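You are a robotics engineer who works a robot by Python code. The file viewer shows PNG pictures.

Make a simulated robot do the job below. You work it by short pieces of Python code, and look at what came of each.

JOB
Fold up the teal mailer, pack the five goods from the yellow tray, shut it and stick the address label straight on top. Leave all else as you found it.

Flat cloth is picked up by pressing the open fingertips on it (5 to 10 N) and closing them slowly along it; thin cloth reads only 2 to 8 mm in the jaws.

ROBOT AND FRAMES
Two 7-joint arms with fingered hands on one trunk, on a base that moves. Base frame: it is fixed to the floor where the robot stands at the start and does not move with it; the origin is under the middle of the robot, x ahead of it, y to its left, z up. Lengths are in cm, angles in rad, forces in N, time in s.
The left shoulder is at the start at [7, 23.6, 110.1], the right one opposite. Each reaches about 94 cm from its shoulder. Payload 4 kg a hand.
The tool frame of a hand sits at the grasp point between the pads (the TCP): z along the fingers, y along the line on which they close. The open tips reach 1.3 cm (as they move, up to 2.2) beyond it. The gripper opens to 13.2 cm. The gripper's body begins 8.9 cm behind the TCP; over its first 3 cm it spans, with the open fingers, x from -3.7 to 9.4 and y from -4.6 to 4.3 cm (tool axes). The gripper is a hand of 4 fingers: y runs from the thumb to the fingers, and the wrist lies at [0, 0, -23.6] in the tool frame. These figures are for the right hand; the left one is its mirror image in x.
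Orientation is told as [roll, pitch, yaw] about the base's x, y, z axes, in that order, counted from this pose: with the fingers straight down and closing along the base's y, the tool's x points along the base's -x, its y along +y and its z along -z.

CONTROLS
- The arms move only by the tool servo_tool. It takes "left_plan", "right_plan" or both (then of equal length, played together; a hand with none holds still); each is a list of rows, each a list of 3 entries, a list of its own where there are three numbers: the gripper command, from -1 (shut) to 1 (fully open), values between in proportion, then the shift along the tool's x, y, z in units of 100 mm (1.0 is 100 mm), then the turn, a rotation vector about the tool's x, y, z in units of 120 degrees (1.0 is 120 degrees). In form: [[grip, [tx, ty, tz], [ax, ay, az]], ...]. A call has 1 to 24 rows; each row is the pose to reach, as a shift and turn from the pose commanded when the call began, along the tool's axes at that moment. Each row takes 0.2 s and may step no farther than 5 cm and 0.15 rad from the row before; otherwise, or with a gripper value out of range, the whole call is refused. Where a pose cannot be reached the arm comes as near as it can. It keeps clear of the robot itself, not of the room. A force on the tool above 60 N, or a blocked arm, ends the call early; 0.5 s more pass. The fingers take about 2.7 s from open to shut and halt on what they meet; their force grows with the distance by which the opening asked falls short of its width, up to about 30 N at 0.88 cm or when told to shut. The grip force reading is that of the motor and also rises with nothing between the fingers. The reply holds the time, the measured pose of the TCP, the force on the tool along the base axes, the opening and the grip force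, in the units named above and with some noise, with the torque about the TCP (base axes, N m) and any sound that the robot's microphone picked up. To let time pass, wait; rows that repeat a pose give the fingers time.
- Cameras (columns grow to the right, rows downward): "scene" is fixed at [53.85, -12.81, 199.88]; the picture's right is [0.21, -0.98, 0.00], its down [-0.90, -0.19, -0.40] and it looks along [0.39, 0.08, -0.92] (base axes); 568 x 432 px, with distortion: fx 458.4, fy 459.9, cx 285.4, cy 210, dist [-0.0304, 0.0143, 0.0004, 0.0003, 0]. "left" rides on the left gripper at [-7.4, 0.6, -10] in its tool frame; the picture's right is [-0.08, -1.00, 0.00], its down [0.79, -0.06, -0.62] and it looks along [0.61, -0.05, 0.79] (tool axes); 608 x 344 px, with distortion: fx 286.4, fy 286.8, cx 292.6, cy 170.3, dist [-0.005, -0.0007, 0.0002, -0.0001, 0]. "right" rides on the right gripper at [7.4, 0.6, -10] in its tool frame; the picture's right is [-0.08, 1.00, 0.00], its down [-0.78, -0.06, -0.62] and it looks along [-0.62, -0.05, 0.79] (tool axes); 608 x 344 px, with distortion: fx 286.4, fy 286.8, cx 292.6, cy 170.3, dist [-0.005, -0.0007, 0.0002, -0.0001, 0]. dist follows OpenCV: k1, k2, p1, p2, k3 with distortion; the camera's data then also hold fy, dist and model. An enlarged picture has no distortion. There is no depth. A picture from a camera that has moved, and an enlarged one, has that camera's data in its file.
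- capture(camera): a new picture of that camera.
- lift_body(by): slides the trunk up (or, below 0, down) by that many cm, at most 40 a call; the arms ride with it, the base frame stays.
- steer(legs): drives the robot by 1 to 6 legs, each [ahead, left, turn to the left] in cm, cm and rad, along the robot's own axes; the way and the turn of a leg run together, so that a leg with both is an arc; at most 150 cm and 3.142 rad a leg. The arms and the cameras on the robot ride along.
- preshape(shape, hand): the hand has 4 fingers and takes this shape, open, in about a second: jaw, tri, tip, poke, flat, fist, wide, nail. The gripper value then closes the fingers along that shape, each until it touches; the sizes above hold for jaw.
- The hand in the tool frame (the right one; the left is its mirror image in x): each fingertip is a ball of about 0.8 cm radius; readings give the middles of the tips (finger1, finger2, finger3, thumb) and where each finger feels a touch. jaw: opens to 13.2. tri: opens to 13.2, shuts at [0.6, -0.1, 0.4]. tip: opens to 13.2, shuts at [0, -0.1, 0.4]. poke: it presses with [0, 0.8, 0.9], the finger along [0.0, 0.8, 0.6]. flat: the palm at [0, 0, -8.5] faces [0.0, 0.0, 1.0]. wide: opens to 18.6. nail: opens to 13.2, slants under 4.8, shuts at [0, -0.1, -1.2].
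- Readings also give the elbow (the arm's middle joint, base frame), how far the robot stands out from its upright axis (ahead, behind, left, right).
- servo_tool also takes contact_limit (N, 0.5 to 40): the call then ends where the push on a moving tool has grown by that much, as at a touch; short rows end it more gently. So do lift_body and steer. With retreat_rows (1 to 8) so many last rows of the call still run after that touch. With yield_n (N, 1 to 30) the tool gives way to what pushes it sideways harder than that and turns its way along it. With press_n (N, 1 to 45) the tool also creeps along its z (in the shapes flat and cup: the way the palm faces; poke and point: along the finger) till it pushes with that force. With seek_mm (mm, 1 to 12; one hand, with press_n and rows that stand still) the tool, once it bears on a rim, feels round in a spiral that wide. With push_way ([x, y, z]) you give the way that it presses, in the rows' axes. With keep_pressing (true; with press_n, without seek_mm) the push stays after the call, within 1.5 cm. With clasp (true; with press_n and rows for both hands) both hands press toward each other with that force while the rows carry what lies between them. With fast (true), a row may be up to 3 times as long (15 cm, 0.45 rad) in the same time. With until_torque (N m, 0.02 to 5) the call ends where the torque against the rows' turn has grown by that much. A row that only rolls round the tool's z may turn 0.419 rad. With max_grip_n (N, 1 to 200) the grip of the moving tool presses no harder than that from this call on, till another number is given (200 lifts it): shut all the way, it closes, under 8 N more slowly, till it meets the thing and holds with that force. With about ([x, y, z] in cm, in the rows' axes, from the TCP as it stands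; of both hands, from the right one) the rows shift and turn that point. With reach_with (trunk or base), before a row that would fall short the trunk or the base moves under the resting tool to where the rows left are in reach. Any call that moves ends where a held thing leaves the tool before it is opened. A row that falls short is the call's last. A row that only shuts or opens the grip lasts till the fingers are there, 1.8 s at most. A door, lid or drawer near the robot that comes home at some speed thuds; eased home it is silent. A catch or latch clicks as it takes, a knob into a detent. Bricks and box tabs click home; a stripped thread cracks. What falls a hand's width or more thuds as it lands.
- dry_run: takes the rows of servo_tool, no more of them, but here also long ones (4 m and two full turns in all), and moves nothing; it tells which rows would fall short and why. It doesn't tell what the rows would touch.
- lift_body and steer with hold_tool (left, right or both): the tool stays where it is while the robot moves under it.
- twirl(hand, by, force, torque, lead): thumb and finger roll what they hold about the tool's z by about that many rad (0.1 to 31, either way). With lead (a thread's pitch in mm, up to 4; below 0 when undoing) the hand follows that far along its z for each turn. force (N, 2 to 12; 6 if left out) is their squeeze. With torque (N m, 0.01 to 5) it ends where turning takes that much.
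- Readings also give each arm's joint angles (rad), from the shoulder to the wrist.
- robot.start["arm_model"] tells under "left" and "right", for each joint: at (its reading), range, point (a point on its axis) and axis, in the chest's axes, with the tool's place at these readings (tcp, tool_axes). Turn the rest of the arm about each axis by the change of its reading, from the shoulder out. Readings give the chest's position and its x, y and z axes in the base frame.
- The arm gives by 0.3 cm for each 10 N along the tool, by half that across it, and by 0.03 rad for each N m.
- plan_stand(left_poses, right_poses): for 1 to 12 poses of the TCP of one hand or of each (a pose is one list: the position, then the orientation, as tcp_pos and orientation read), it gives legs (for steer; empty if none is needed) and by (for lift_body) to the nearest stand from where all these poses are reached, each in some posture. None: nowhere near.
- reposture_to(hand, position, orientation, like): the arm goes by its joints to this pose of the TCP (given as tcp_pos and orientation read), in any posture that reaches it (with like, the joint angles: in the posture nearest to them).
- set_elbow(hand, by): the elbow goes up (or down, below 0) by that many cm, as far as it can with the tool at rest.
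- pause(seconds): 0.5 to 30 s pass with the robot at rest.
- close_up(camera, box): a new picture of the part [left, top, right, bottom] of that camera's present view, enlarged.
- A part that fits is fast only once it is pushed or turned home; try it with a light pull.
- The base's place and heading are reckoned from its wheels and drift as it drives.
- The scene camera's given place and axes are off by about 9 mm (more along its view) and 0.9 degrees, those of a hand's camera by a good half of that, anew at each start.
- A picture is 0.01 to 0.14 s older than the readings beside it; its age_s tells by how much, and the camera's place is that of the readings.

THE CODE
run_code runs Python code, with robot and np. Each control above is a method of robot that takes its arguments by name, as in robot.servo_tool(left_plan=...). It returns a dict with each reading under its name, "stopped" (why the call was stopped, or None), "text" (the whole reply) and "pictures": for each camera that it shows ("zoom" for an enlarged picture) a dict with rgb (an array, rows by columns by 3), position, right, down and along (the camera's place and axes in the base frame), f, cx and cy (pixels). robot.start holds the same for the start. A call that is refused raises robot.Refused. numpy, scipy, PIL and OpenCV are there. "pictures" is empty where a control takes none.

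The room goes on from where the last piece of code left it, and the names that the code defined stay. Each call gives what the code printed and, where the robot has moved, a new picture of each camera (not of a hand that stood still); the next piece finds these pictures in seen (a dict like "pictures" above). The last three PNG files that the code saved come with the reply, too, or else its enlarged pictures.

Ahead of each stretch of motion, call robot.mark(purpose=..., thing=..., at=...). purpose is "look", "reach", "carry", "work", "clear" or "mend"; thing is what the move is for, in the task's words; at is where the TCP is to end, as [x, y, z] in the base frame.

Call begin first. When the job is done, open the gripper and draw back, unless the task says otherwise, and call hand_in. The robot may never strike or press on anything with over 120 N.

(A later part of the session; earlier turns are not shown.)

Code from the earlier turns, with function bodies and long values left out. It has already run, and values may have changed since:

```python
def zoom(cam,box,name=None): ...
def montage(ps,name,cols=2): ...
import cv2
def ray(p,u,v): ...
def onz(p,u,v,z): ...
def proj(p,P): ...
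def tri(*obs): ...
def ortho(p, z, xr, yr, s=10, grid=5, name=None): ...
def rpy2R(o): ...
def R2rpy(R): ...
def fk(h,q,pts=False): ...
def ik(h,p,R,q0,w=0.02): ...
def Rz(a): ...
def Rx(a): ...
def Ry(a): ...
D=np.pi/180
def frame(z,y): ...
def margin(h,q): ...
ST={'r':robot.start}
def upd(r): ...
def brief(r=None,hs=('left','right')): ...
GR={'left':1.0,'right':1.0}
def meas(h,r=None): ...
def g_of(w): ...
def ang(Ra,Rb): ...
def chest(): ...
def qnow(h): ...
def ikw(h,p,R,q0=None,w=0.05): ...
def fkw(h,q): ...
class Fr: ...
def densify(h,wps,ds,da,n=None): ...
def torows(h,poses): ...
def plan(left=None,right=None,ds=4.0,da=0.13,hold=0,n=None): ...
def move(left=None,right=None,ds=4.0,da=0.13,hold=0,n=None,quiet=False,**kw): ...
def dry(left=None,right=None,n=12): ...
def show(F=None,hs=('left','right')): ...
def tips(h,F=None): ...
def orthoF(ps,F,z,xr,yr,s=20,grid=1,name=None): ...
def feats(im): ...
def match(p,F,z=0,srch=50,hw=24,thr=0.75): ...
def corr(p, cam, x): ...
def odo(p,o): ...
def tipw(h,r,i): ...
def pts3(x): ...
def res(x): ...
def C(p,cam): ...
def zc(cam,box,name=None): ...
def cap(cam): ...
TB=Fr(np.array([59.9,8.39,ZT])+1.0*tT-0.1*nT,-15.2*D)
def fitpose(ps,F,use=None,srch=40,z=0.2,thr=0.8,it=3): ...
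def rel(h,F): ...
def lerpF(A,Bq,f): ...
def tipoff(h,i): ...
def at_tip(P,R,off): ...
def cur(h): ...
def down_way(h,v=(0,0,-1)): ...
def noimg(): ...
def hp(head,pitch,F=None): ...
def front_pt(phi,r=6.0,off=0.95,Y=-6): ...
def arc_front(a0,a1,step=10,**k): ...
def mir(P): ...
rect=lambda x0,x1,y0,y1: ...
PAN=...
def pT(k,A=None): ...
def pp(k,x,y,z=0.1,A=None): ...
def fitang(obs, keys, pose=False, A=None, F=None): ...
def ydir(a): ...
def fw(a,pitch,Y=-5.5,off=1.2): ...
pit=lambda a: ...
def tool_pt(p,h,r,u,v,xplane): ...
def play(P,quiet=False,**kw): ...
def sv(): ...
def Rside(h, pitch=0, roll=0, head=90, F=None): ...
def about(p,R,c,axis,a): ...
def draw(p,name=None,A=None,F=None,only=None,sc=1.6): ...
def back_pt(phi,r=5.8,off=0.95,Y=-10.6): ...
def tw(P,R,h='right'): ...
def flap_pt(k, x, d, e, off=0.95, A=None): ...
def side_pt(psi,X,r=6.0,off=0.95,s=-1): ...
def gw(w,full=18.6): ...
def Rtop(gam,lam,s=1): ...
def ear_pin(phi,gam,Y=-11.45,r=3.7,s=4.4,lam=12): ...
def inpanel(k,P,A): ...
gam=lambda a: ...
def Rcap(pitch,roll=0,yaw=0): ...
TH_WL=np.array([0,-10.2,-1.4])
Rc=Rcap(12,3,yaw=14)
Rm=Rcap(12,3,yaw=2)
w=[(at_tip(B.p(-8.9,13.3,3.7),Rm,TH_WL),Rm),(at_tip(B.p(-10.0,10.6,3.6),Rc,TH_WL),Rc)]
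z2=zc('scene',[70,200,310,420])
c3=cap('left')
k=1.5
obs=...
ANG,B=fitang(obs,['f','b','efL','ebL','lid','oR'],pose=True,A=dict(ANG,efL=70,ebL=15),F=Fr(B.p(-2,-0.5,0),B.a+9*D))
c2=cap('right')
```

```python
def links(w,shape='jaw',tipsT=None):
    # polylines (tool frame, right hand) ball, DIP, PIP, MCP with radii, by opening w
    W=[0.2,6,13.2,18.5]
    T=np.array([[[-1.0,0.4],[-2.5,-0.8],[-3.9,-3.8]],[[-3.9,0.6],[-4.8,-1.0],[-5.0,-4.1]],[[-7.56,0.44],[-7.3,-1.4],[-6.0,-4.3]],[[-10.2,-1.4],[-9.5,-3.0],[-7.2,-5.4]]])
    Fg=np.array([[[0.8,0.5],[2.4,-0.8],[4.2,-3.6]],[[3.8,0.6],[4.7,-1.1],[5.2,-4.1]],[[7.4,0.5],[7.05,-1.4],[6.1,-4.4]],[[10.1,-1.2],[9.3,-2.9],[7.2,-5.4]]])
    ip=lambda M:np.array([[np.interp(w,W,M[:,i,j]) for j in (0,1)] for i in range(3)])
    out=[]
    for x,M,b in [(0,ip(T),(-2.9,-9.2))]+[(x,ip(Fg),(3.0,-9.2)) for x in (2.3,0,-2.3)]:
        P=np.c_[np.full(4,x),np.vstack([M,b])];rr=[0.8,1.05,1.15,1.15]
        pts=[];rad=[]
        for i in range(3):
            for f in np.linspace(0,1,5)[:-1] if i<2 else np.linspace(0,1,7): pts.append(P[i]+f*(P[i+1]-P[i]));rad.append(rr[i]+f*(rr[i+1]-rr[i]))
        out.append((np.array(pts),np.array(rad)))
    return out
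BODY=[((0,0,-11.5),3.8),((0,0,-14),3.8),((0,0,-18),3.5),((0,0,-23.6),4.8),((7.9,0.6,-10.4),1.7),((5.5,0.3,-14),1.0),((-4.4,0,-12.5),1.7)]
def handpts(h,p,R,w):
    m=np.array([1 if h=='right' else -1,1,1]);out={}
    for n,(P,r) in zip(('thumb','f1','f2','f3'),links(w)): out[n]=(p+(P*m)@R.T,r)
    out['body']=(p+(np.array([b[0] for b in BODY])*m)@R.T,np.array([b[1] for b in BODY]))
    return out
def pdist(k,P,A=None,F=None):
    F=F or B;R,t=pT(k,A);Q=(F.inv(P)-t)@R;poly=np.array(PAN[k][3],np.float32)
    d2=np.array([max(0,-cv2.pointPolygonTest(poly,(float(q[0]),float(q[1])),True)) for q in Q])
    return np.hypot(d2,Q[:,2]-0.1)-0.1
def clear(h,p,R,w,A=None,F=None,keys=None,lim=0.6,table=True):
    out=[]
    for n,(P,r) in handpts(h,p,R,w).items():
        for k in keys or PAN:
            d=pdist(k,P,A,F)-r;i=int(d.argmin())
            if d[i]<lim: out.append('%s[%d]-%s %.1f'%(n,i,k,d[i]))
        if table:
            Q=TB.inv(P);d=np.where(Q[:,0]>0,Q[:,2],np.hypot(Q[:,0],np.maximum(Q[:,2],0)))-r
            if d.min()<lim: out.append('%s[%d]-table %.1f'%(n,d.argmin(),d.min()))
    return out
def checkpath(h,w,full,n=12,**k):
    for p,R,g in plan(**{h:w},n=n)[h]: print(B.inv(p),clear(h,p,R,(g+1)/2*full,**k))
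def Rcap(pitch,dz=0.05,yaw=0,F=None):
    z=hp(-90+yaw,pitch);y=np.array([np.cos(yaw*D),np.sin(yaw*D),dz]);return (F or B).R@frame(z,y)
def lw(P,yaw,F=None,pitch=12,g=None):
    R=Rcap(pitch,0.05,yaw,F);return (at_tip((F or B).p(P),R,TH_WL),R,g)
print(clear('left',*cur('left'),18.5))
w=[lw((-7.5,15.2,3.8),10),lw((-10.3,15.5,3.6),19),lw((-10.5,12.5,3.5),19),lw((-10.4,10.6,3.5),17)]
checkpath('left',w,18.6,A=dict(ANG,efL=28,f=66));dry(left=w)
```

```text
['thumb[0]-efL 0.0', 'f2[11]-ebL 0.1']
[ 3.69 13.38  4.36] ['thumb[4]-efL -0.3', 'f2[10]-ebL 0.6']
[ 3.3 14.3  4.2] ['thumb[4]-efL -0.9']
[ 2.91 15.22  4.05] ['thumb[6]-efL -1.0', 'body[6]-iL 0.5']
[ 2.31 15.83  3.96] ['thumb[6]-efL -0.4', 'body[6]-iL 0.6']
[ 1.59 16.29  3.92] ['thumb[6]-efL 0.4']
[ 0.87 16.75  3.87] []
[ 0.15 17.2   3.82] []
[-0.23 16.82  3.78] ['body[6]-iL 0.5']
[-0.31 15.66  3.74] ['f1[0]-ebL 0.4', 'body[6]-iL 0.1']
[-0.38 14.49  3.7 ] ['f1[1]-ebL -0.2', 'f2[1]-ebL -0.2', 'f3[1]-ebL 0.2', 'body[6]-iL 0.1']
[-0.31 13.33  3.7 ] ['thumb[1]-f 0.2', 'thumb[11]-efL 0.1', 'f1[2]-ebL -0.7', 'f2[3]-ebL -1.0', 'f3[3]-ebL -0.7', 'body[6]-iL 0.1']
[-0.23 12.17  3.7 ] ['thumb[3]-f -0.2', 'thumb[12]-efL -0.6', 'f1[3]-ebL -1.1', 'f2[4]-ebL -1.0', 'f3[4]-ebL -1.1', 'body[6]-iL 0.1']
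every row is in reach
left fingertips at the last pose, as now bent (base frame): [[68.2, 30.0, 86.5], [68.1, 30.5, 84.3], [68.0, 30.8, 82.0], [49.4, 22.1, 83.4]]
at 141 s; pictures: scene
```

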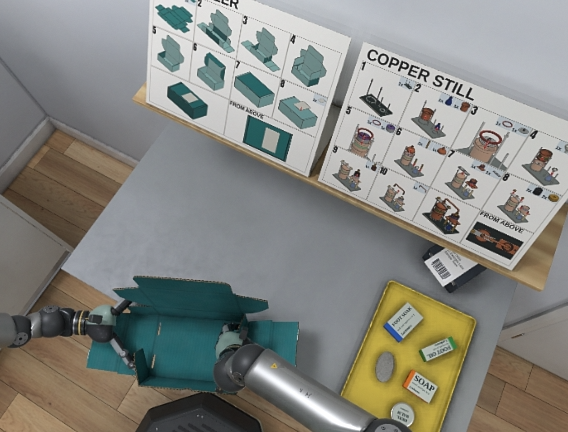

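```python
w=[lw((-7.3,15.6,3.8),10,pitch=14),lw((-10.4,15.8,3.5),19,pitch=16),lw((-10.45,12.3,3.3),19,pitch=16),lw((-10.2,10.3,3.3),19,pitch=16)]
robot.mark(purpose='mend',thing='front wall of the mailer',at=w[-1][0].tolist())
move(left=w,ds=1.5,da=0.06)
show();print(tips('left'))
z2=zc('scene',[70,200,310,420]);c3=cap('left')
A=dict(ANG,efL=30,ebL=10)
montage([draw(z2,A=A,sc=1.5),draw(c3,A=A,sc=1.2)],'a.png')
```

```text
t=143.5 stopped=None
  left p [-0.06 12.59  3.25] z [ 0.34 -0.9  -0.27] y [0.94 0.34 0.05] F [-0.92  7.51  3.2 ] w 18.54 gf 0.0 wide q [ 0.05  1.13 -1.49  1.81  0.7   0.34  2.17]
     left_touch [[-1.82, 8.97, -2.76], [-0.21, 8.85, -2.5], None, None]
  right p [  3.01 -10.28   3.73] z [ 0.4   0.09 -0.91] y [0.23 0.95 0.19] F [-0.42 -6.31  5.5 ] w 0.61 gf 20.1 wide q [ 1.24  0.45 -1.95  1.9  -0.77 -0.71  1.06]
     right_touch [[2.36, 0.71, 0.46], [0.09, 0.34, 0.31], [-2.18, 0.05, 0.23], [-0.06, 0.11, 0.31]]
[[  9.28  16.8    6.35]
 [  9.14  17.21   4.19]
 [  8.97  17.69   1.87]
 [-10.24  10.68   3.12]]
at 143 s; pictures: scene, left, a.png
```

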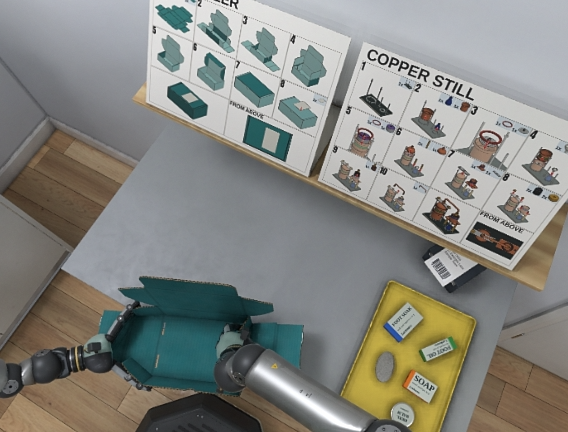

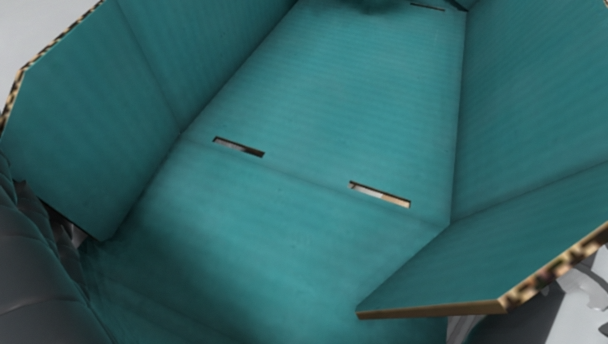

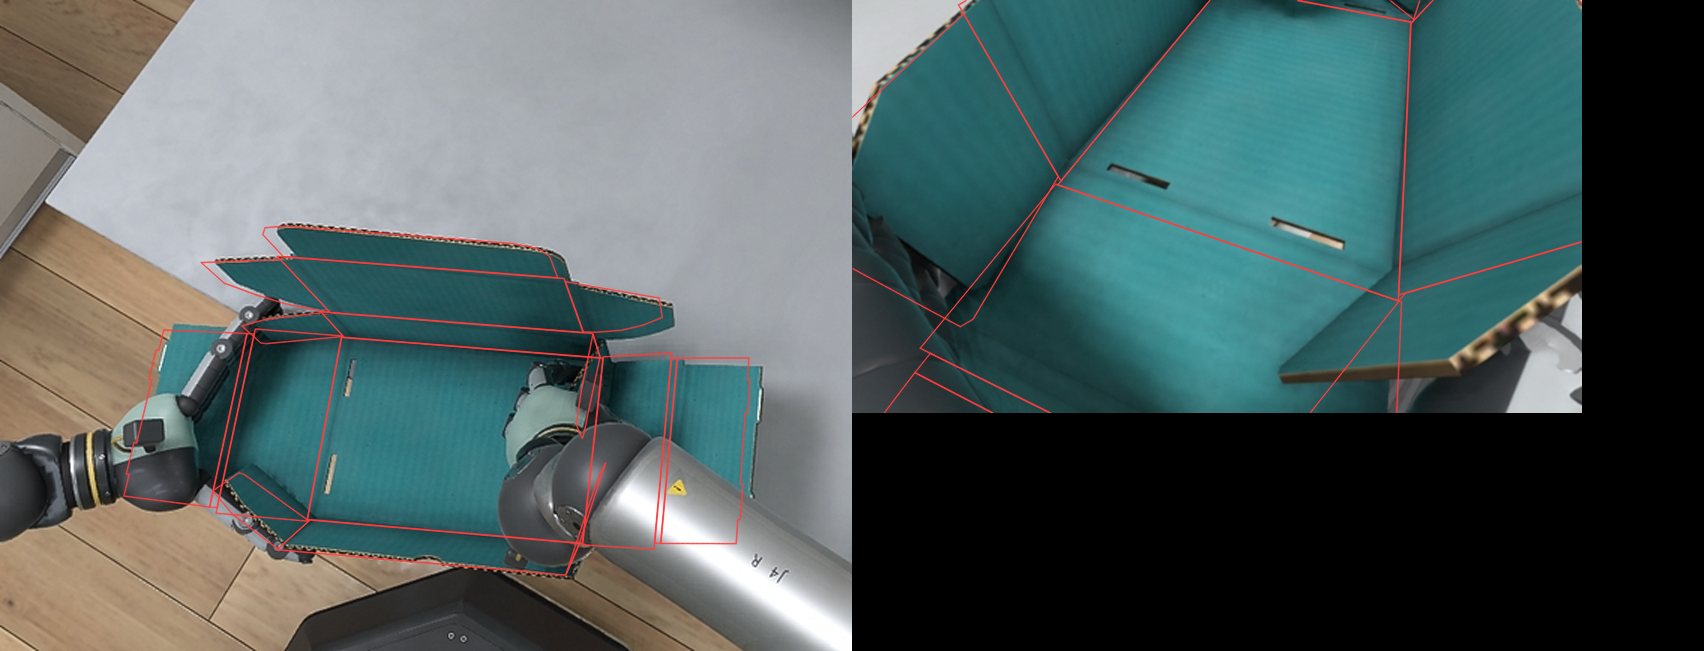

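```python
k=1.5
obs=[(c3,'base',5.7,11.15,213,139),(c3,'base',2.52,11.15,264,155),(c3,'base',-2.52,11.15,349,184),(c3,'base',-5.7,11.15,411,205),(c3,'base',-5.7,-11.15,444,10),
(z2,'base',5.7,11.15,353/k,360/k),(z2,'base',-5.7,11.15,328/k,493/k),(z2,'iL',7.07,27.82,173/k,324/k),
(c3,'efL',-8.35,18.68,358,316),(c3,'efL',-13.7,18.68,502,306),(z2,'f',-15.42,1.05,414/k,559/k),(c3,'ebL',14.95,16.15,21,71),(c3,'ebL',8.0,18.3,103,240),
(z2,'dL',27.4,17.6,216/k,259/k),(z2,'dR',27.4,-17.6,673/k,304/k),(z2,'iR',7.07,-27.82,762/k,366/k)]
ANG,B=fitang(obs,['f','b','efL','ebL','lid','oR'],pose=True,A=dict(ANG,efL=35,ebL=10))
show();print(tips('left'));print(tips('right'))
print(clear('left',*cur('left'),18.5))
A=dict(ANG,ebL=1,f=76,efL=30)
for P,yw in (((-9.3,10.9,3.3),19),((-9.3,10.9,3.3),22),((-9.3,10.5,3.3),22),((-9.3,10.9,3.3),16)):
    p,R,_=lw(P,yw,pitch=16);print(P,yw,clear('left',p,R,18.5,A=A))
noimg()
```

```text
{'f': np.float64(71.1), 'b': np.float64(85.9), 'efL': np.float64(34.1), 'ebL': np.float64(6.1), 'lid': np.float64(-0.5), 'oR': np.float64(36.5)} res cm [ 0.09  0.18 -0.06  0.24  0.08  0.26 -0.01  0.23  0.12  0.22  0.28 -0.17  0.1   0.02  0.35  0.04 -0.14 -0.02  0.02  0.04  0.3  -0.   -0.06  0.21
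  0.1  -0.25  0.04  0.05  0.06 -0.03  0.06 -0.17] (array([0.66, 3.17, 0.  ]), np.float64(22.46010059312904))
t=143.5 stopped=None
  left p [-0.32 13.6   3.25] z [ 0.35 -0.89 -0.27] y [0.93 0.35 0.05] F [-1.06  7.49  3.2 ] w 18.54 gf 0.0 wide q [ 0.05  1.13 -1.49  1.81  0.7   0.34  2.17]
     left_touch [[-1.82, 8.97, -2.76], [-0.21, 8.85, -2.5], None, None]
  right p [ 3.17 -9.21  3.73] z [ 0.39  0.1  -0.91] y [0.22 0.96 0.19] F [-0.3  -6.31  5.5 ] w 0.61 gf 20.1 wide q [ 1.24  0.45 -1.95  1.9  -0.77 -0.71  1.06]
     right_touch [[2.36, 0.71, 0.46], [0.09, 0.34, 0.31], [-2.18, 0.05, 0.23], [-0.06, 0.11, 0.31]]
[[  8.94  17.98   6.35]
 [  8.8   18.38   4.19]
 [  8.61  18.86   1.87]
 [-10.46  11.5    3.12]]
[[ 1.57 -7.34  2.68]
 [ 3.56 -8.32  3.42]
 [ 5.57 -9.14  4.26]
 [ 3.11 -9.73  3.65]]
['thumb[2]-f 0.5', 'thumb[2]-efL 0.5', 'f1[4]-ebL -0.7', 'f2[4]-ebL -0.6', 'f3[3]-ebL -0.1', 'body[6]-iL 0.5']
(-9.3, 10.9, 3.3) 19 ['thumb[2]-f -0.3', 'thumb[2]-efL -0.3', 'f1[5]-ebL -0.6', 'f2[5]-ebL -1.0', 'f3[5]-ebL -0.4']
(-9.3, 10.9, 3.3) 22 ['thumb[2]-f -0.3', 'thumb[2]-efL -0.3', 'f1[4]-ebL -0.4', 'f2[4]-ebL -0.4', 'f3[3]-ebL 0.1']
(-9.3, 10.5, 3.3) 22 ['thumb[3]-f -0.4', 'thumb[3]-efL -0.4', 'f1[4]-ebL -0.5', 'f2[4]-ebL -0.7', 'f3[4]-ebL -0.2']
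(-9.3, 10.9, 3.3) 16 ['thumb[2]-f -0.4', 'thumb[11]-efL -0.7', 'f1[5]-ebL -0.7', 'f2[6]-ebL -1.0', 'f3[6]-ebL -0.9']
at 143 s; pictures: x.png
```

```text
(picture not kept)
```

```python
def hingeF(yaw,hx,hy):
    a=TB.a+yaw*D;return Fr(TB.p(hx,hy,0)-Rz(a)@np.array([7.68,-11.5,0]),a)
print(TB.inv(B.p(7.68,-11.5,0)))
pr,Rr_=cur('right');pr=meas('right')[0]-[0,0,0.15]
y0=(B.a-TB.a)/D
Fs=[hingeF(y0+(4-y0)*f,12.15+2.6*f,-4.15) for f in (0,0.25,0.5,0.75,1)]
w0=[lw((-9.9,11.0,3.3),25,F=Fs[0],pitch=16),lw((-9.4,10.3,3.3),26,F=Fs[0],pitch=16)]
wl=[lw((-9.3,10.3,3.3),26,F=F,pitch=16) for F in Fs[1:]]
wr=[(pr+TB.R@np.array([2.6*f,0.1,0]),meas('right')[1],-1) for f in (0.25,0.5,0.75,1)]
dry(left=w0+wl,n=16)
robot.mark(purpose='mend',thing='teal mailer',at=wl[-1][0].tolist())
move(left=w0,ds=0.8,da=0.04)
show()
move(left=wl[:2],right=wr[:2],n=7,contact_limit=8)
show(Fs[2])
z2=zc('scene',[70,200,310,420]);c3=cap('left')
A=dict(ANG,efL=30,ebL=2,f=78)
montage([draw(z2,A=A,F=Fs[2],sc=1.5),draw(c3,A=A,F=Fs[2],sc=1.2)],'a.png')
```

```text
[12.15 -4.53  0.  ]
every row is in reach
left fingertips at the last pose, as now bent (base frame): [[80.8, 30.3, 86.5], [80.7, 30.7, 84.2], [80.5, 31.2, 82.0], [60.7, 26.1, 83.4]]
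t=144.6 stopped=None
  left p [ 0.59 13.42  3.56] z [ 0.42 -0.86 -0.27] y [0.9  0.43 0.05] F [0.28 2.18 0.1 ] w 18.54 gf 0.0 wide q [ 0.04  1.11 -1.51  1.82  0.78  0.28  2.19]
     left_touch [[-1.63, 8.8, -2.61], [-0.15, 8.65, -2.29], None, [-0.23, -9.07, -2.2]]
  right p [ 3.17 -9.17  3.72] z [ 0.39  0.1  -0.91] y [0.21 0.96 0.2 ] F [-0.46 -4.38  6.3 ] w 0.66 gf 20.1 wide q [ 1.24  0.45 -1.95  1.9  -0.77 -0.71  1.06]
     right_touch [[2.39, 0.59, 0.29], [0.07, 0.41, 0.32], [-2.24, 0.29, 0.19], [-0.02, 0.11, 0.26]]
t=147.2 stopped=None
  left p [ 0.35 13.41  3.33] z [ 0.42 -0.86 -0.28] y [0.9  0.43 0.04] F [-1.51  0.25  0.5 ] w 18.54 gf 0.1 wide q [ 0.19  1.16 -1.47  1.7   0.56  0.45  2.29]
     left_touch [[-1.71, 8.65, -2.87], None, None, [-0.32, -9.22, -1.9]]
  right p [  2.64 -10.2    3.77] z [ 0.38  0.16 -0.91] y [0.06 0.98 0.2 ] F [-1.05 -1.44  6.  ] w 0.63 gf 19.6 wide q [ 1.24  0.45 -1.94  1.87 -0.76 -0.69  1.04]
     right_touch [[2.29, 0.54, 0.31], [-0.01, 0.47, 0.29], [-2.3, 0.27, 0.24], [0.0, 0.08, 0.18]]
at 147 s; pictures: scene, right, left, a.png
```

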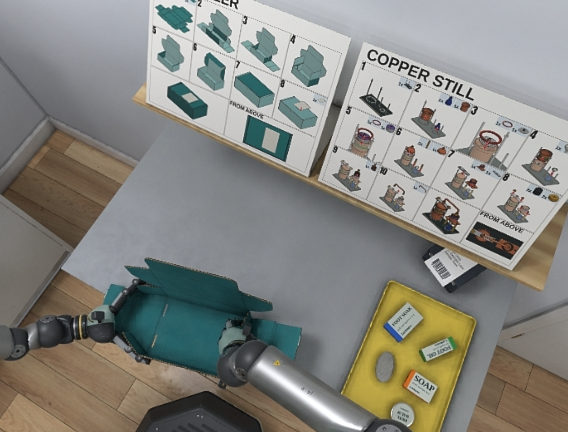

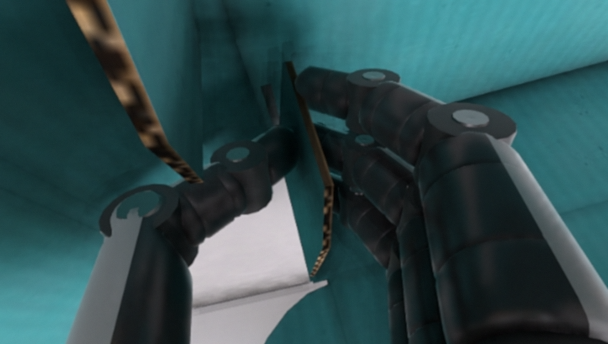

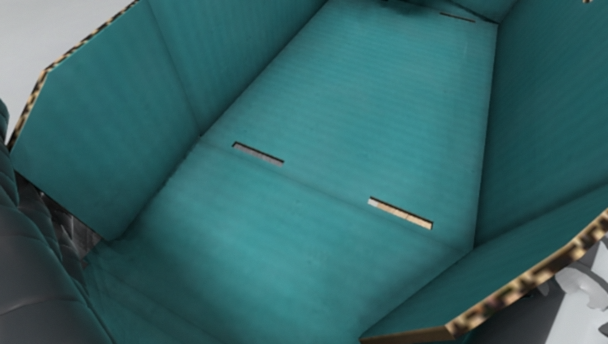

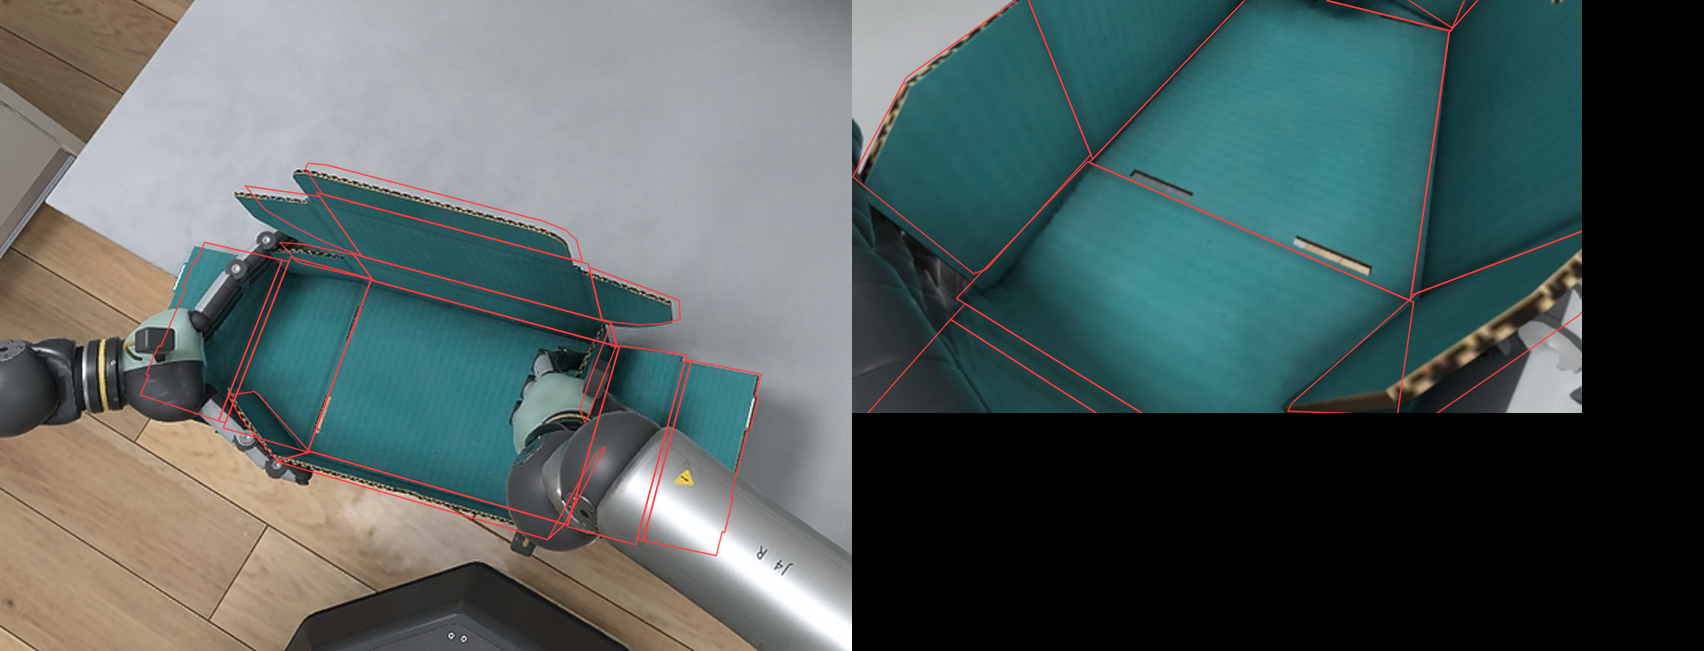

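```python
move(left=wl[2:],right=wr[2:],n=7,contact_limit=8)
B=Fs[4]
show()
z2=zc('scene',[70,200,310,420]);c3=cap('left')
A=dict(ANG,efL=30,ebL=5,f=81)
montage([draw(z2,A=A,sc=1.5),draw(c3,A=A,sc=1.2)],'a.png')
```

```text
t=149.9 stopped=None
  left p [ 0.51 13.47  3.45] z [ 0.42 -0.87 -0.27] y [0.91 0.42 0.05] F [-0.35  2.28  0.6 ] w 18.3 gf 0.1 wide q [ 0.36  1.13 -1.45  1.53  0.33  0.65  2.32]
     left_touch [None, [-0.2, 8.23, -2.68], None, [-0.19, -8.94, -2.36]]
  right p [  2.83 -11.16   3.71] z [ 0.34  0.22 -0.91] y [-0.1   0.98  0.2 ] F [-1.04 -1.43  4.3 ] w 0.55 gf 20.1 wide q [ 1.26  0.44 -1.94  1.83 -0.75 -0.65  1.03]
     right_touch [[2.33, 0.49, 0.34], [0.05, 0.43, 0.27], [-2.31, 0.2, 0.4], [0.01, 0.1, 0.23]]
at 150 s; pictures: scene, right, left, a.png
```

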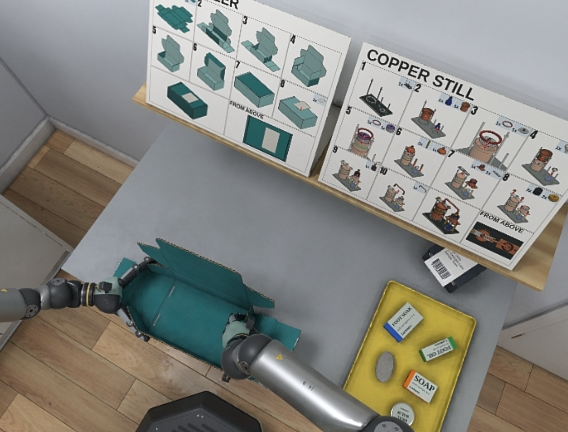

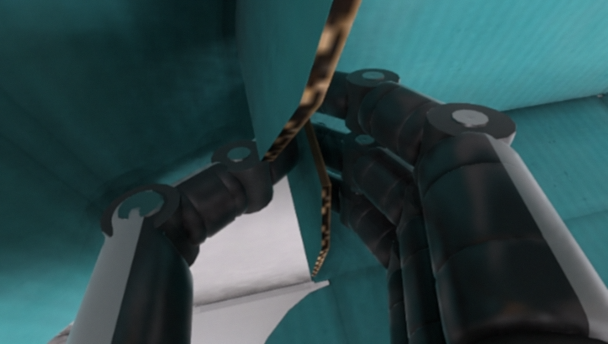

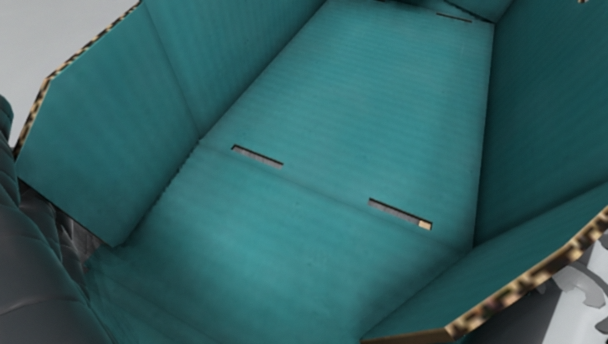

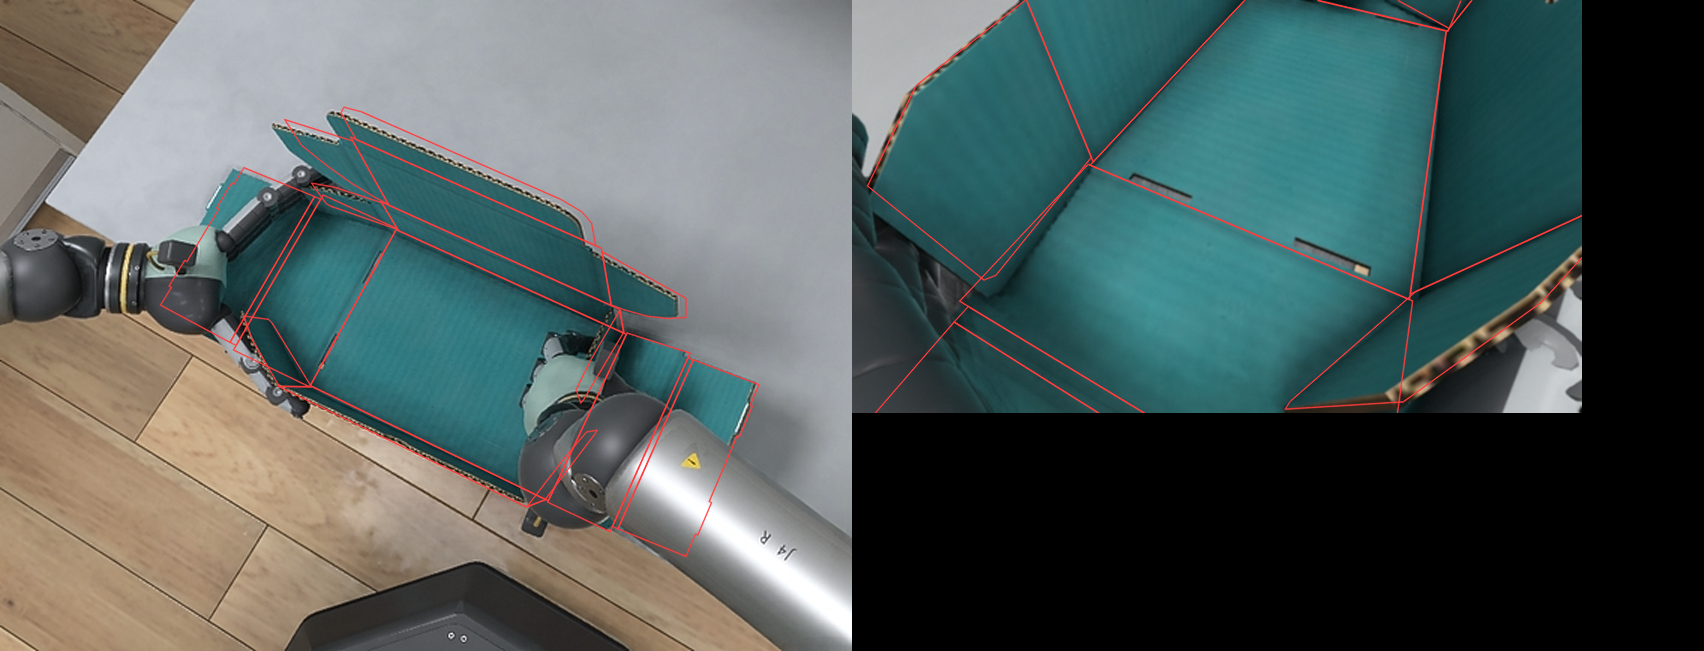

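```python
obs=[(c3,'base',5.7,11.15,232,147),(c3,'base',2.52,11.15,284,163),(c3,'base',-2.52,11.15,369,201),(c3,'base',-5.7,11.15,432,226),(c3,'base',-5.7,-11.15,470,20),
(z2,'iL',7.07,27.82,233/k,169/k),(c3,'efL',-13.7,18.68,448,329),(c3,'ebL',14.95,16.15,47,80),(c3,'ebL',8.0,18.3,123,243),(z2,'f',-15.42,1.05,388/k,434/k),
(z2,'dL',27.4,17.6,273/k,125/k),(z2,'dR',27.4,-17.6,678/k,297/k),(z2,'iR',7.07,-27.82,754/k,383/k)]
ANG,B=fitang(obs,['f','b','efL','ebL','lid','oR'],pose=True,A=dict(ANG,efL=30,ebL=5,f=82))
print(tips('left'))
def tipz(w): return float(np.interp(w,[13.2,14.5,16,17.5,18.5],[0.44,0.15,-0.3,-0.9,-1.35]))
def span(T,Fp,pitch=16):
    T=np.array(T,float);Fp=np.array(Fp,float);d=Fp-T;w=np.linalg.norm(d)-1.75;y=d/np.linalg.norm(d)
    yaw=np.arctan2(y[1],y[0])/D;z=hp(-90+yaw,pitch);z=z-y*(z@y);R=B.R@frame(z,y)
    return (B.p((T+Fp)/2)-R[:,2]*tipz(w),R,gw(w))
T0=tips('left')[3];F0=tips('left')[1]
w=[span(T0,F0+[-1.5,0.2,0]),span(T0,(6.2,18.7,4.2)),span(T0+[0.1,0.1,0],(5.2,16.8,4.2))]
move(left=w,n=8,contact_limit=6)
show();print(tips('left'))
z2=zc('scene',[70,200,310,420]);c3=cap('left')
A=dict(ANG,ebL=35)
montage([draw(z2,A=A,sc=1.5),draw(c3,A=A,sc=1.2)],'a.png')
```

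```text
{'f': np.float64(84.0), 'b': np.float64(83.3), 'efL': np.float64(33.0), 'ebL': np.float64(6.4), 'lid': np.float64(5.3), 'oR': np.float64(35.8)} res cm [ 0.11  0.1  -0.16  0.38  0.01  0.11 -0.06  0.09  0.08  0.29  0.28  0.24 -0.07  0.05  0.02 -0.02  0.04 -0.15  0.01  0.21  0.12  0.06  0.1   0.06
  0.21 -0.3 ] (array([6.1 , 7.03, 0.  ]), np.float64(4.999205376781402))
[[ 9.84 17.82  6.53]
 [ 9.63 18.2   4.26]
 [ 9.52 18.97  2.03]
 [-9.15 10.53  3.45]]
t=152.3 stopped=None
  left p [-1.99 14.18  3.89] z [ 0.4  -0.88 -0.27] y [0.92 0.4  0.05] F [-0.92  1.16  0.5 ] w 16.33 gf 13.8 wide q [ 0.31  1.18 -1.45  1.58  0.36  0.66  2.3 ]
     left_touch [[-2.18, 7.9, -1.33], [-0.08, 7.68, -1.54], None, [-0.19, -7.64, -0.05]]
  right p [  2.84 -11.47   3.67] z [ 0.35  0.21 -0.91] y [-0.08  0.98  0.2 ] F [-0.69 -1.24  3.8 ] w 0.61 gf 20.2 wide q [ 1.26  0.44 -1.94  1.83 -0.75 -0.65  1.02]
     right_touch [[2.23, 0.41, 0.34], [-0.01, 0.43, 0.35], [-2.23, 0.37, 0.27], [-0.03, 0.13, 0.1]]
[[ 6.03 17.39  6.6 ]
 [ 5.75 17.86  4.3 ]
 [ 5.62 18.49  2.16]
 [-9.91 11.    3.68]]
at 153 s; pictures: scene, left, a.png
```

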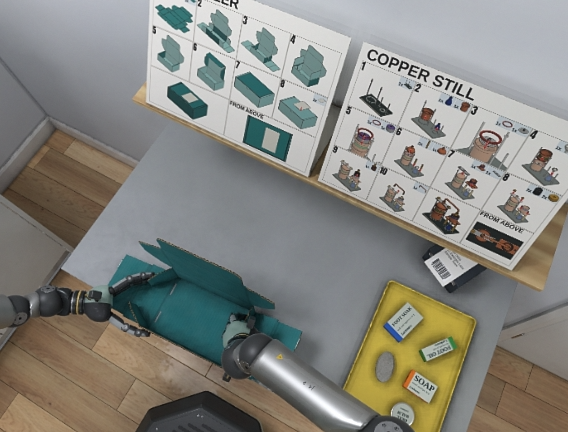

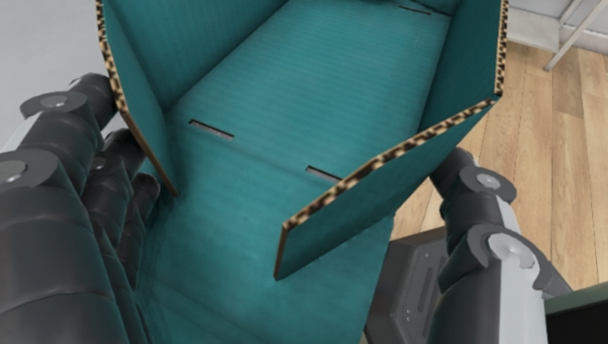

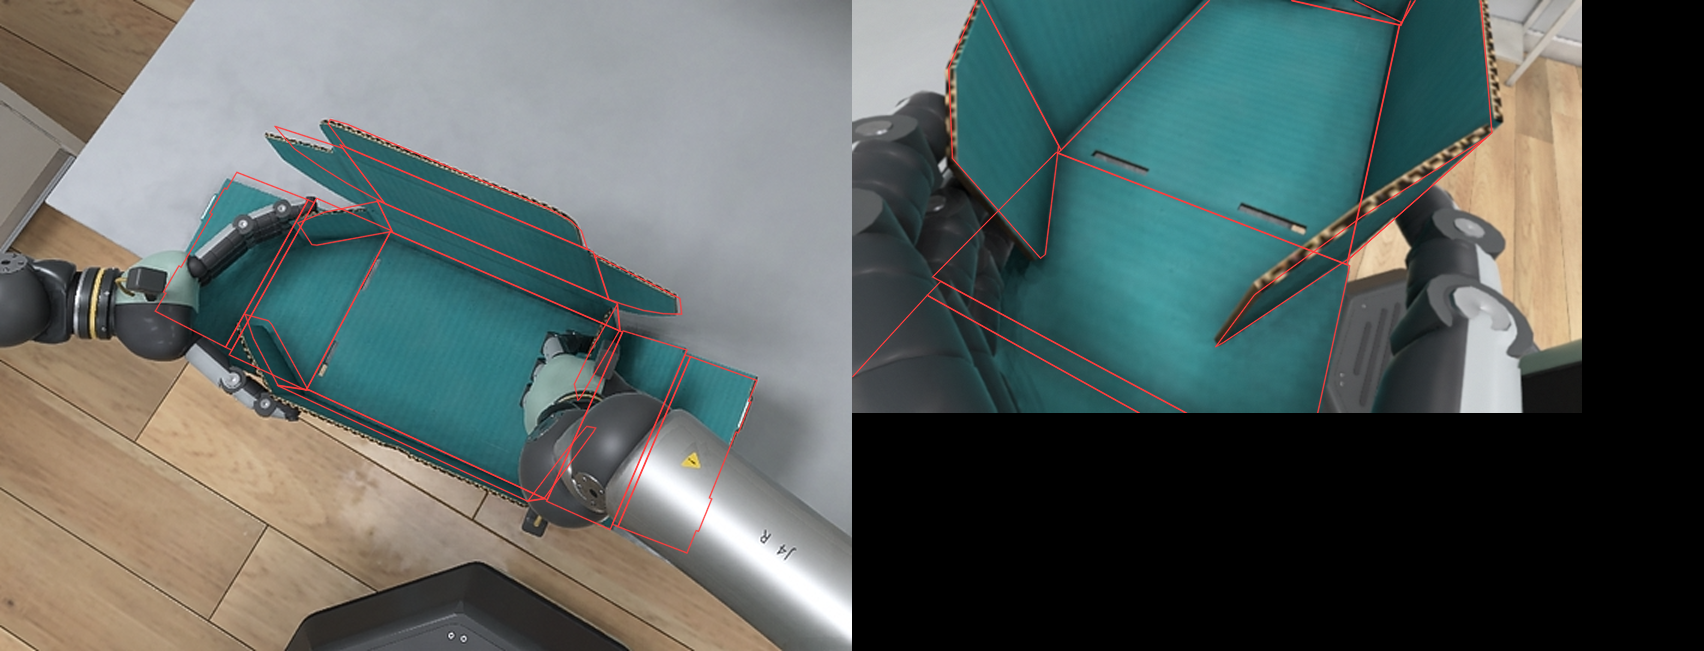

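```python
r=robot.capture(camera='left');print(r['text'])
if 'left_tcp_pos' not in r: r=robot.pause(seconds=0.5)
upd(r);show();print(tips('left'),ST['r']['left_fingertips'],(GR['left']+1)*9.3);noimg()
```

```text
taken
t=154.1 stopped=None
  left p [-2.02 14.13  3.88] z [ 0.4  -0.88 -0.27] y [0.92 0.4  0.05] F [-0.12  0.69 -1.1 ] w 11.92 gf 2.2 wide q [ 0.31  1.18 -1.45  1.58  0.36  0.67  2.3 ]
     left_touch [[-2.48, 6.29, 0.94], None, None, [-0.14, -5.94, 0.85]]
  right p [  2.84 -11.52   3.61] z [ 0.35  0.21 -0.91] y [-0.08  0.98  0.19] F [ 1.58 -2.56  3.4 ] w 0.54 gf 19.9 wide q [ 1.26  0.44 -1.94  1.83 -0.75 -0.65  1.03]
     right_touch [[2.3, 0.52, 0.25], [-0.04, 0.43, 0.3], [-2.31, 0.34, 0.23], [0.06, 0.12, 0.18]]
[[ 4.57 15.66  6.25]
 [ 4.17 16.19  4.03]
 [ 4.13 16.69  1.8 ]
 [-7.97 11.13  3.44]] [[-2.32, 6.76, 0.63], [-0.01, 6.5, 0.6], [2.27, 6.56, 0.75], [0.03, -6.66, 0.39]] 13.79382998890075
at 154 s; pictures: scene, left, x.png
```

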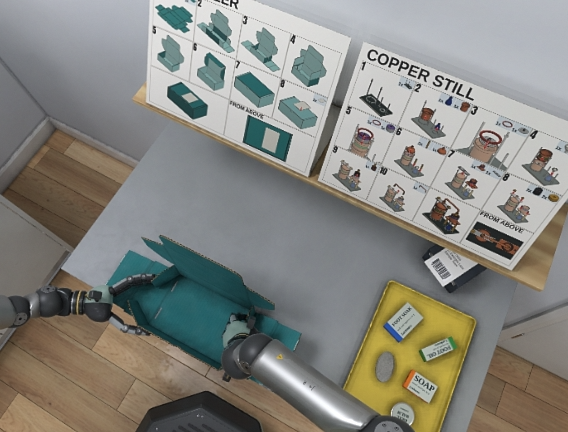

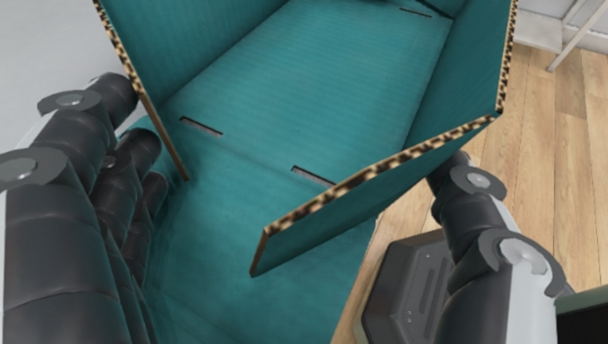

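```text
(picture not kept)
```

```python
z2=zc('scene',[70,200,310,420]);c3=cap('left')
obs=[(c3,'base',5.7,11.15,180,119),(c3,'base',2.52,11.15,222,135),(c3,'base',-2.52,11.15,292,168),(c3,'base',-5.7,-11.15,432,15),(c3,'base',-2.52,-11.15,399,8),
(c3,'efL',-13.7,18.68,267,231),(c3,'efL',-8.35,18.68,253,275),(c3,'ebL',8.35,18.68,187,178),(c3,'f',-15.42,11.5,503,113)]
A,Bn=fitang(obs,['f','efL','ebL'],pose=True,A=dict(ANG,ebL=42))
montage([draw(z2,A=A,F=Bn,sc=1.5),draw(c3,A=A,F=Bn,sc=1.2)],'a.png');print(tips('left',Bn),tips('right',Bn))
```

```text
{'f': np.float64(78.9), 'efL': np.float64(33.9), 'ebL': np.float64(60.6)} res cm [ 0.09  0.05 -0.04  0.23  0.17  0.17 -0.06  0.29 -0.    0.17  0.27 -0.03 -0.06 -0.13 -0.07 -0.15 -0.35  0.19] (array([6.98, 7.49, 0.  ]), np.float64(1.7654292708688633))
[[ 2.79 15.46  6.25]
 [ 2.35 15.97  4.03]
 [ 2.28 16.47  1.8 ]
 [-9.48 10.23  3.44]] [[  0.58 -10.78   2.52]
 [  2.55 -10.62   3.33]
 [  4.7  -10.7    4.07]
 [  2.7  -12.28   3.52]]
at 154 s; pictures: a.png
```

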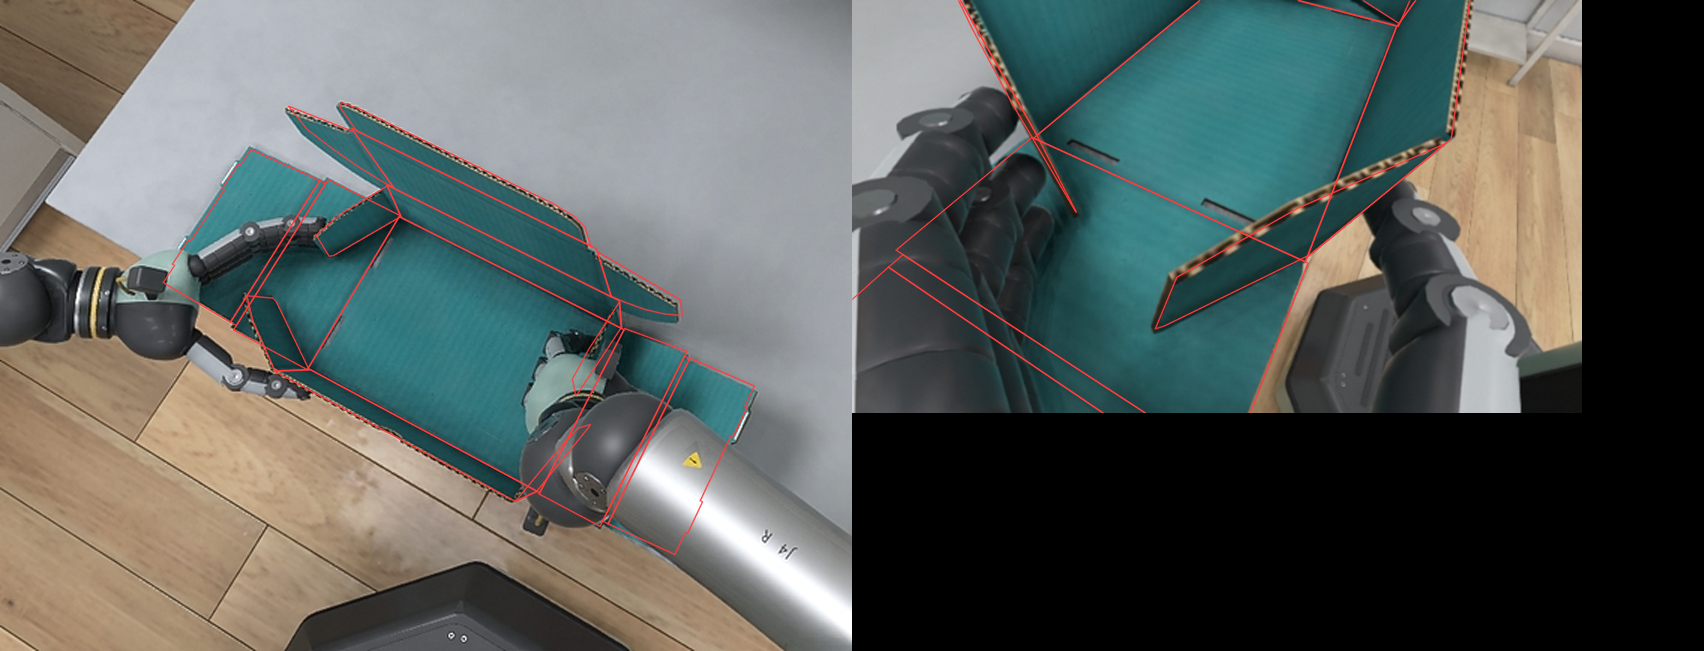

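```python
ANG=A;B=Bn
pr,Rr_=cur('right')
T=np.array([-9.2,10.5,3.45])
def span(T,Fp,pitch=16,g=None):
    T=np.array(T,float);Fp=np.array(Fp,float);d=Fp-T;w=np.linalg.norm(d)-1.7;y=d/np.linalg.norm(d)
    yaw=np.arctan2(y[1],y[0])/D;z=hp(-90+yaw,pitch);z=z-y*(z@y);R=B.R@frame(z,y)
    return (B.p((T+Fp)/2)-R[:,2]*tipz(w),R,gw(w) if g is None else g)
g=gw(15.9)
w1=[span((-9.4,10.3,3.45),(7.2,16.0,4.1),g=g)]
robot.mark(purpose='reach',thing='front and back walls of the mailer',at=B.p(0,11,3.8).tolist())
P=plan(left=w1,right=[(pr+B.R@np.array([-0.3,0,-0.45]),Rr_,-1)],n=5,hold=3)
P['left']=[(p,R,g) for p,R,_ in P['left']]
play(P)
show();print(tips('left'))
z2=zc('scene',[70,200,310,420]);c3=cap('left')
A=dict(ANG,ebL=25,b=89,lid=0)
montage([draw(z2,A=A,sc=1.5),draw(c3,A=A,sc=1.2)],'a.png')
```

```text
t=155.8 stopped=None
  left p [-1.14 12.72  3.69] z [ 0.32 -0.91 -0.28] y [0.95 0.32 0.04] F [-0.6   0.37  0.5 ] w 15.86 gf 0.0 wide q [ 0.46  1.12 -1.47  1.47  0.16  0.79  2.26]
     left_touch [None, None, None, [-0.43, -7.66, -2.01]]
  right p [  2.29 -11.75   3.22] z [ 0.34  0.23 -0.91] y [-0.14  0.97  0.2 ] F [ 1.98 -2.71  5.  ] w 0.6 gf 20.2 wide q [ 1.25  0.44 -1.95  1.83 -0.73 -0.67  1.02]
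     right_touch [[2.25, 0.43, 0.28], [0.01, 0.44, 0.34], [-2.26, 0.32, 0.31], [-0.01, 0.08, 0.07]]
[[ 7.23 15.16  6.38]
 [ 6.99 15.77  4.12]
 [ 6.95 16.48  1.92]
 [-9.86 10.28  3.41]]
at 156 s; pictures: scene, right, left, a.png
```

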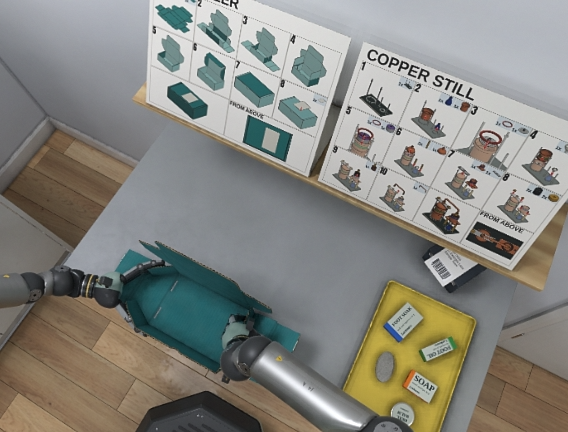

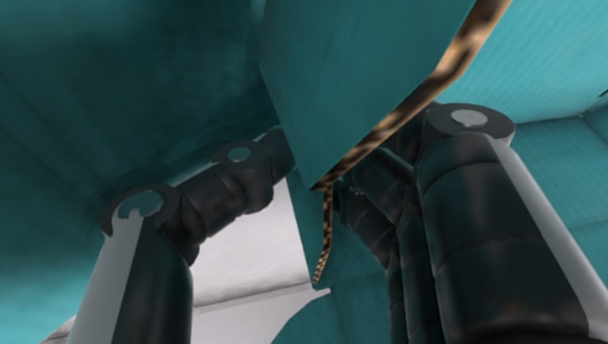

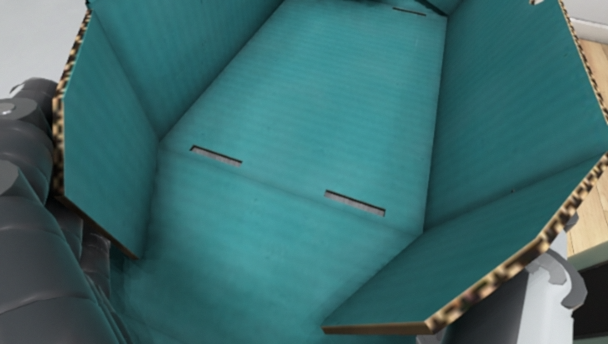

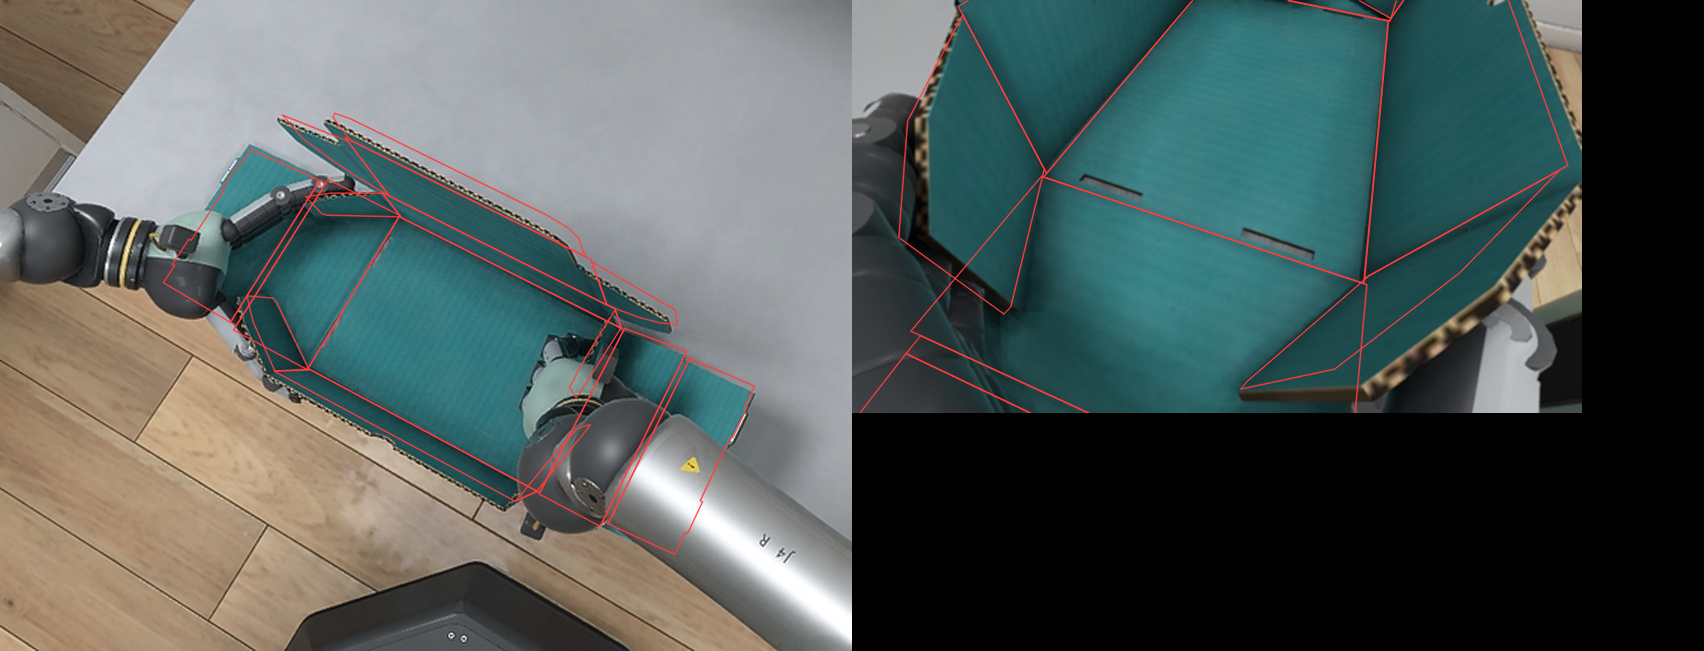

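```python
g=gw(17.4)
w1=[span((-9.9,10.6,3.45),(8.4,14.2,4.1),g=g),span((-9.8,11.3,3.45),(9.3,11.8,4.1),g=g)]
P=plan(left=w1,n=8);P['left']=[(p,R,g) for p,R,_ in P['left']]
play(P,contact_limit=5)
show(hs=['left']);print(tips('left'))
p0,R0=cur('left')
move(left=[(p0+B.R@np.array([0.3,0,0]),R0,gw(15.6))],n=3,hold=6,max_grip_n=5)
show();print(tips('left'))
z2=zc('scene',[70,200,310,420]);c3=cap('left')
A=dict(ANG,ebL=33,b=90,lid=0,f=88,efR=90)
montage([draw(z2,A=A,sc=1.5),draw(c3,A=A,sc=1.2)],'a.png')
```

```text
t=158.1 stopped=None
  left p [-0.04 10.79  3.55] z [ 0.04 -0.96 -0.27] y [1.   0.03 0.03] F [ 0.3   0.89 -0.4 ] w 17.37 gf 0.1 wide q [ 0.74  0.98 -1.66  1.26 -0.14  1.03  2.09]
     left_touch [None, [-0.17, 4.03, -6.93], None, None]
[[ 9.37 11.19  6.28]
 [ 9.36 11.83  4.15]
 [ 9.46 12.48  1.97]
 [-9.79 11.65  3.54]]
t=160.2 stopped=None
  left p [ 0.2  10.89  3.5 ] z [ 0.04 -0.96 -0.27] y [1.   0.03 0.03] F [-1.46  1.4   1.  ] w 16.64 gf 4.8 wide q [ 0.75  0.97 -1.66  1.25 -0.14  1.04  2.09]
     left_touch [[-2.4, 7.96, -1.21], [-0.2, 3.85, -6.9], None, [-0.12, -8.02, -1.43]]
  right p [  2.27 -11.71   3.26] z [ 0.34  0.23 -0.91] y [-0.13  0.97  0.2 ] F [ 0.42 -1.34  4.5 ] w 0.67 gf 20.6 wide q [ 1.25  0.44 -1.95  1.83 -0.73 -0.67  1.02]
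     right_touch [[2.33, 0.53, 0.31], [0.04, 0.34, 0.3], [-2.31, 0.36, 0.32], [-0.04, 0.25, 0.09]]
[[ 8.98 11.03  6.12]
 [ 9.04 11.57  3.92]
 [ 8.96 12.11  1.68]
 [-8.76 11.26  3.43]]
at 160 s; pictures: scene, left, a.png
```

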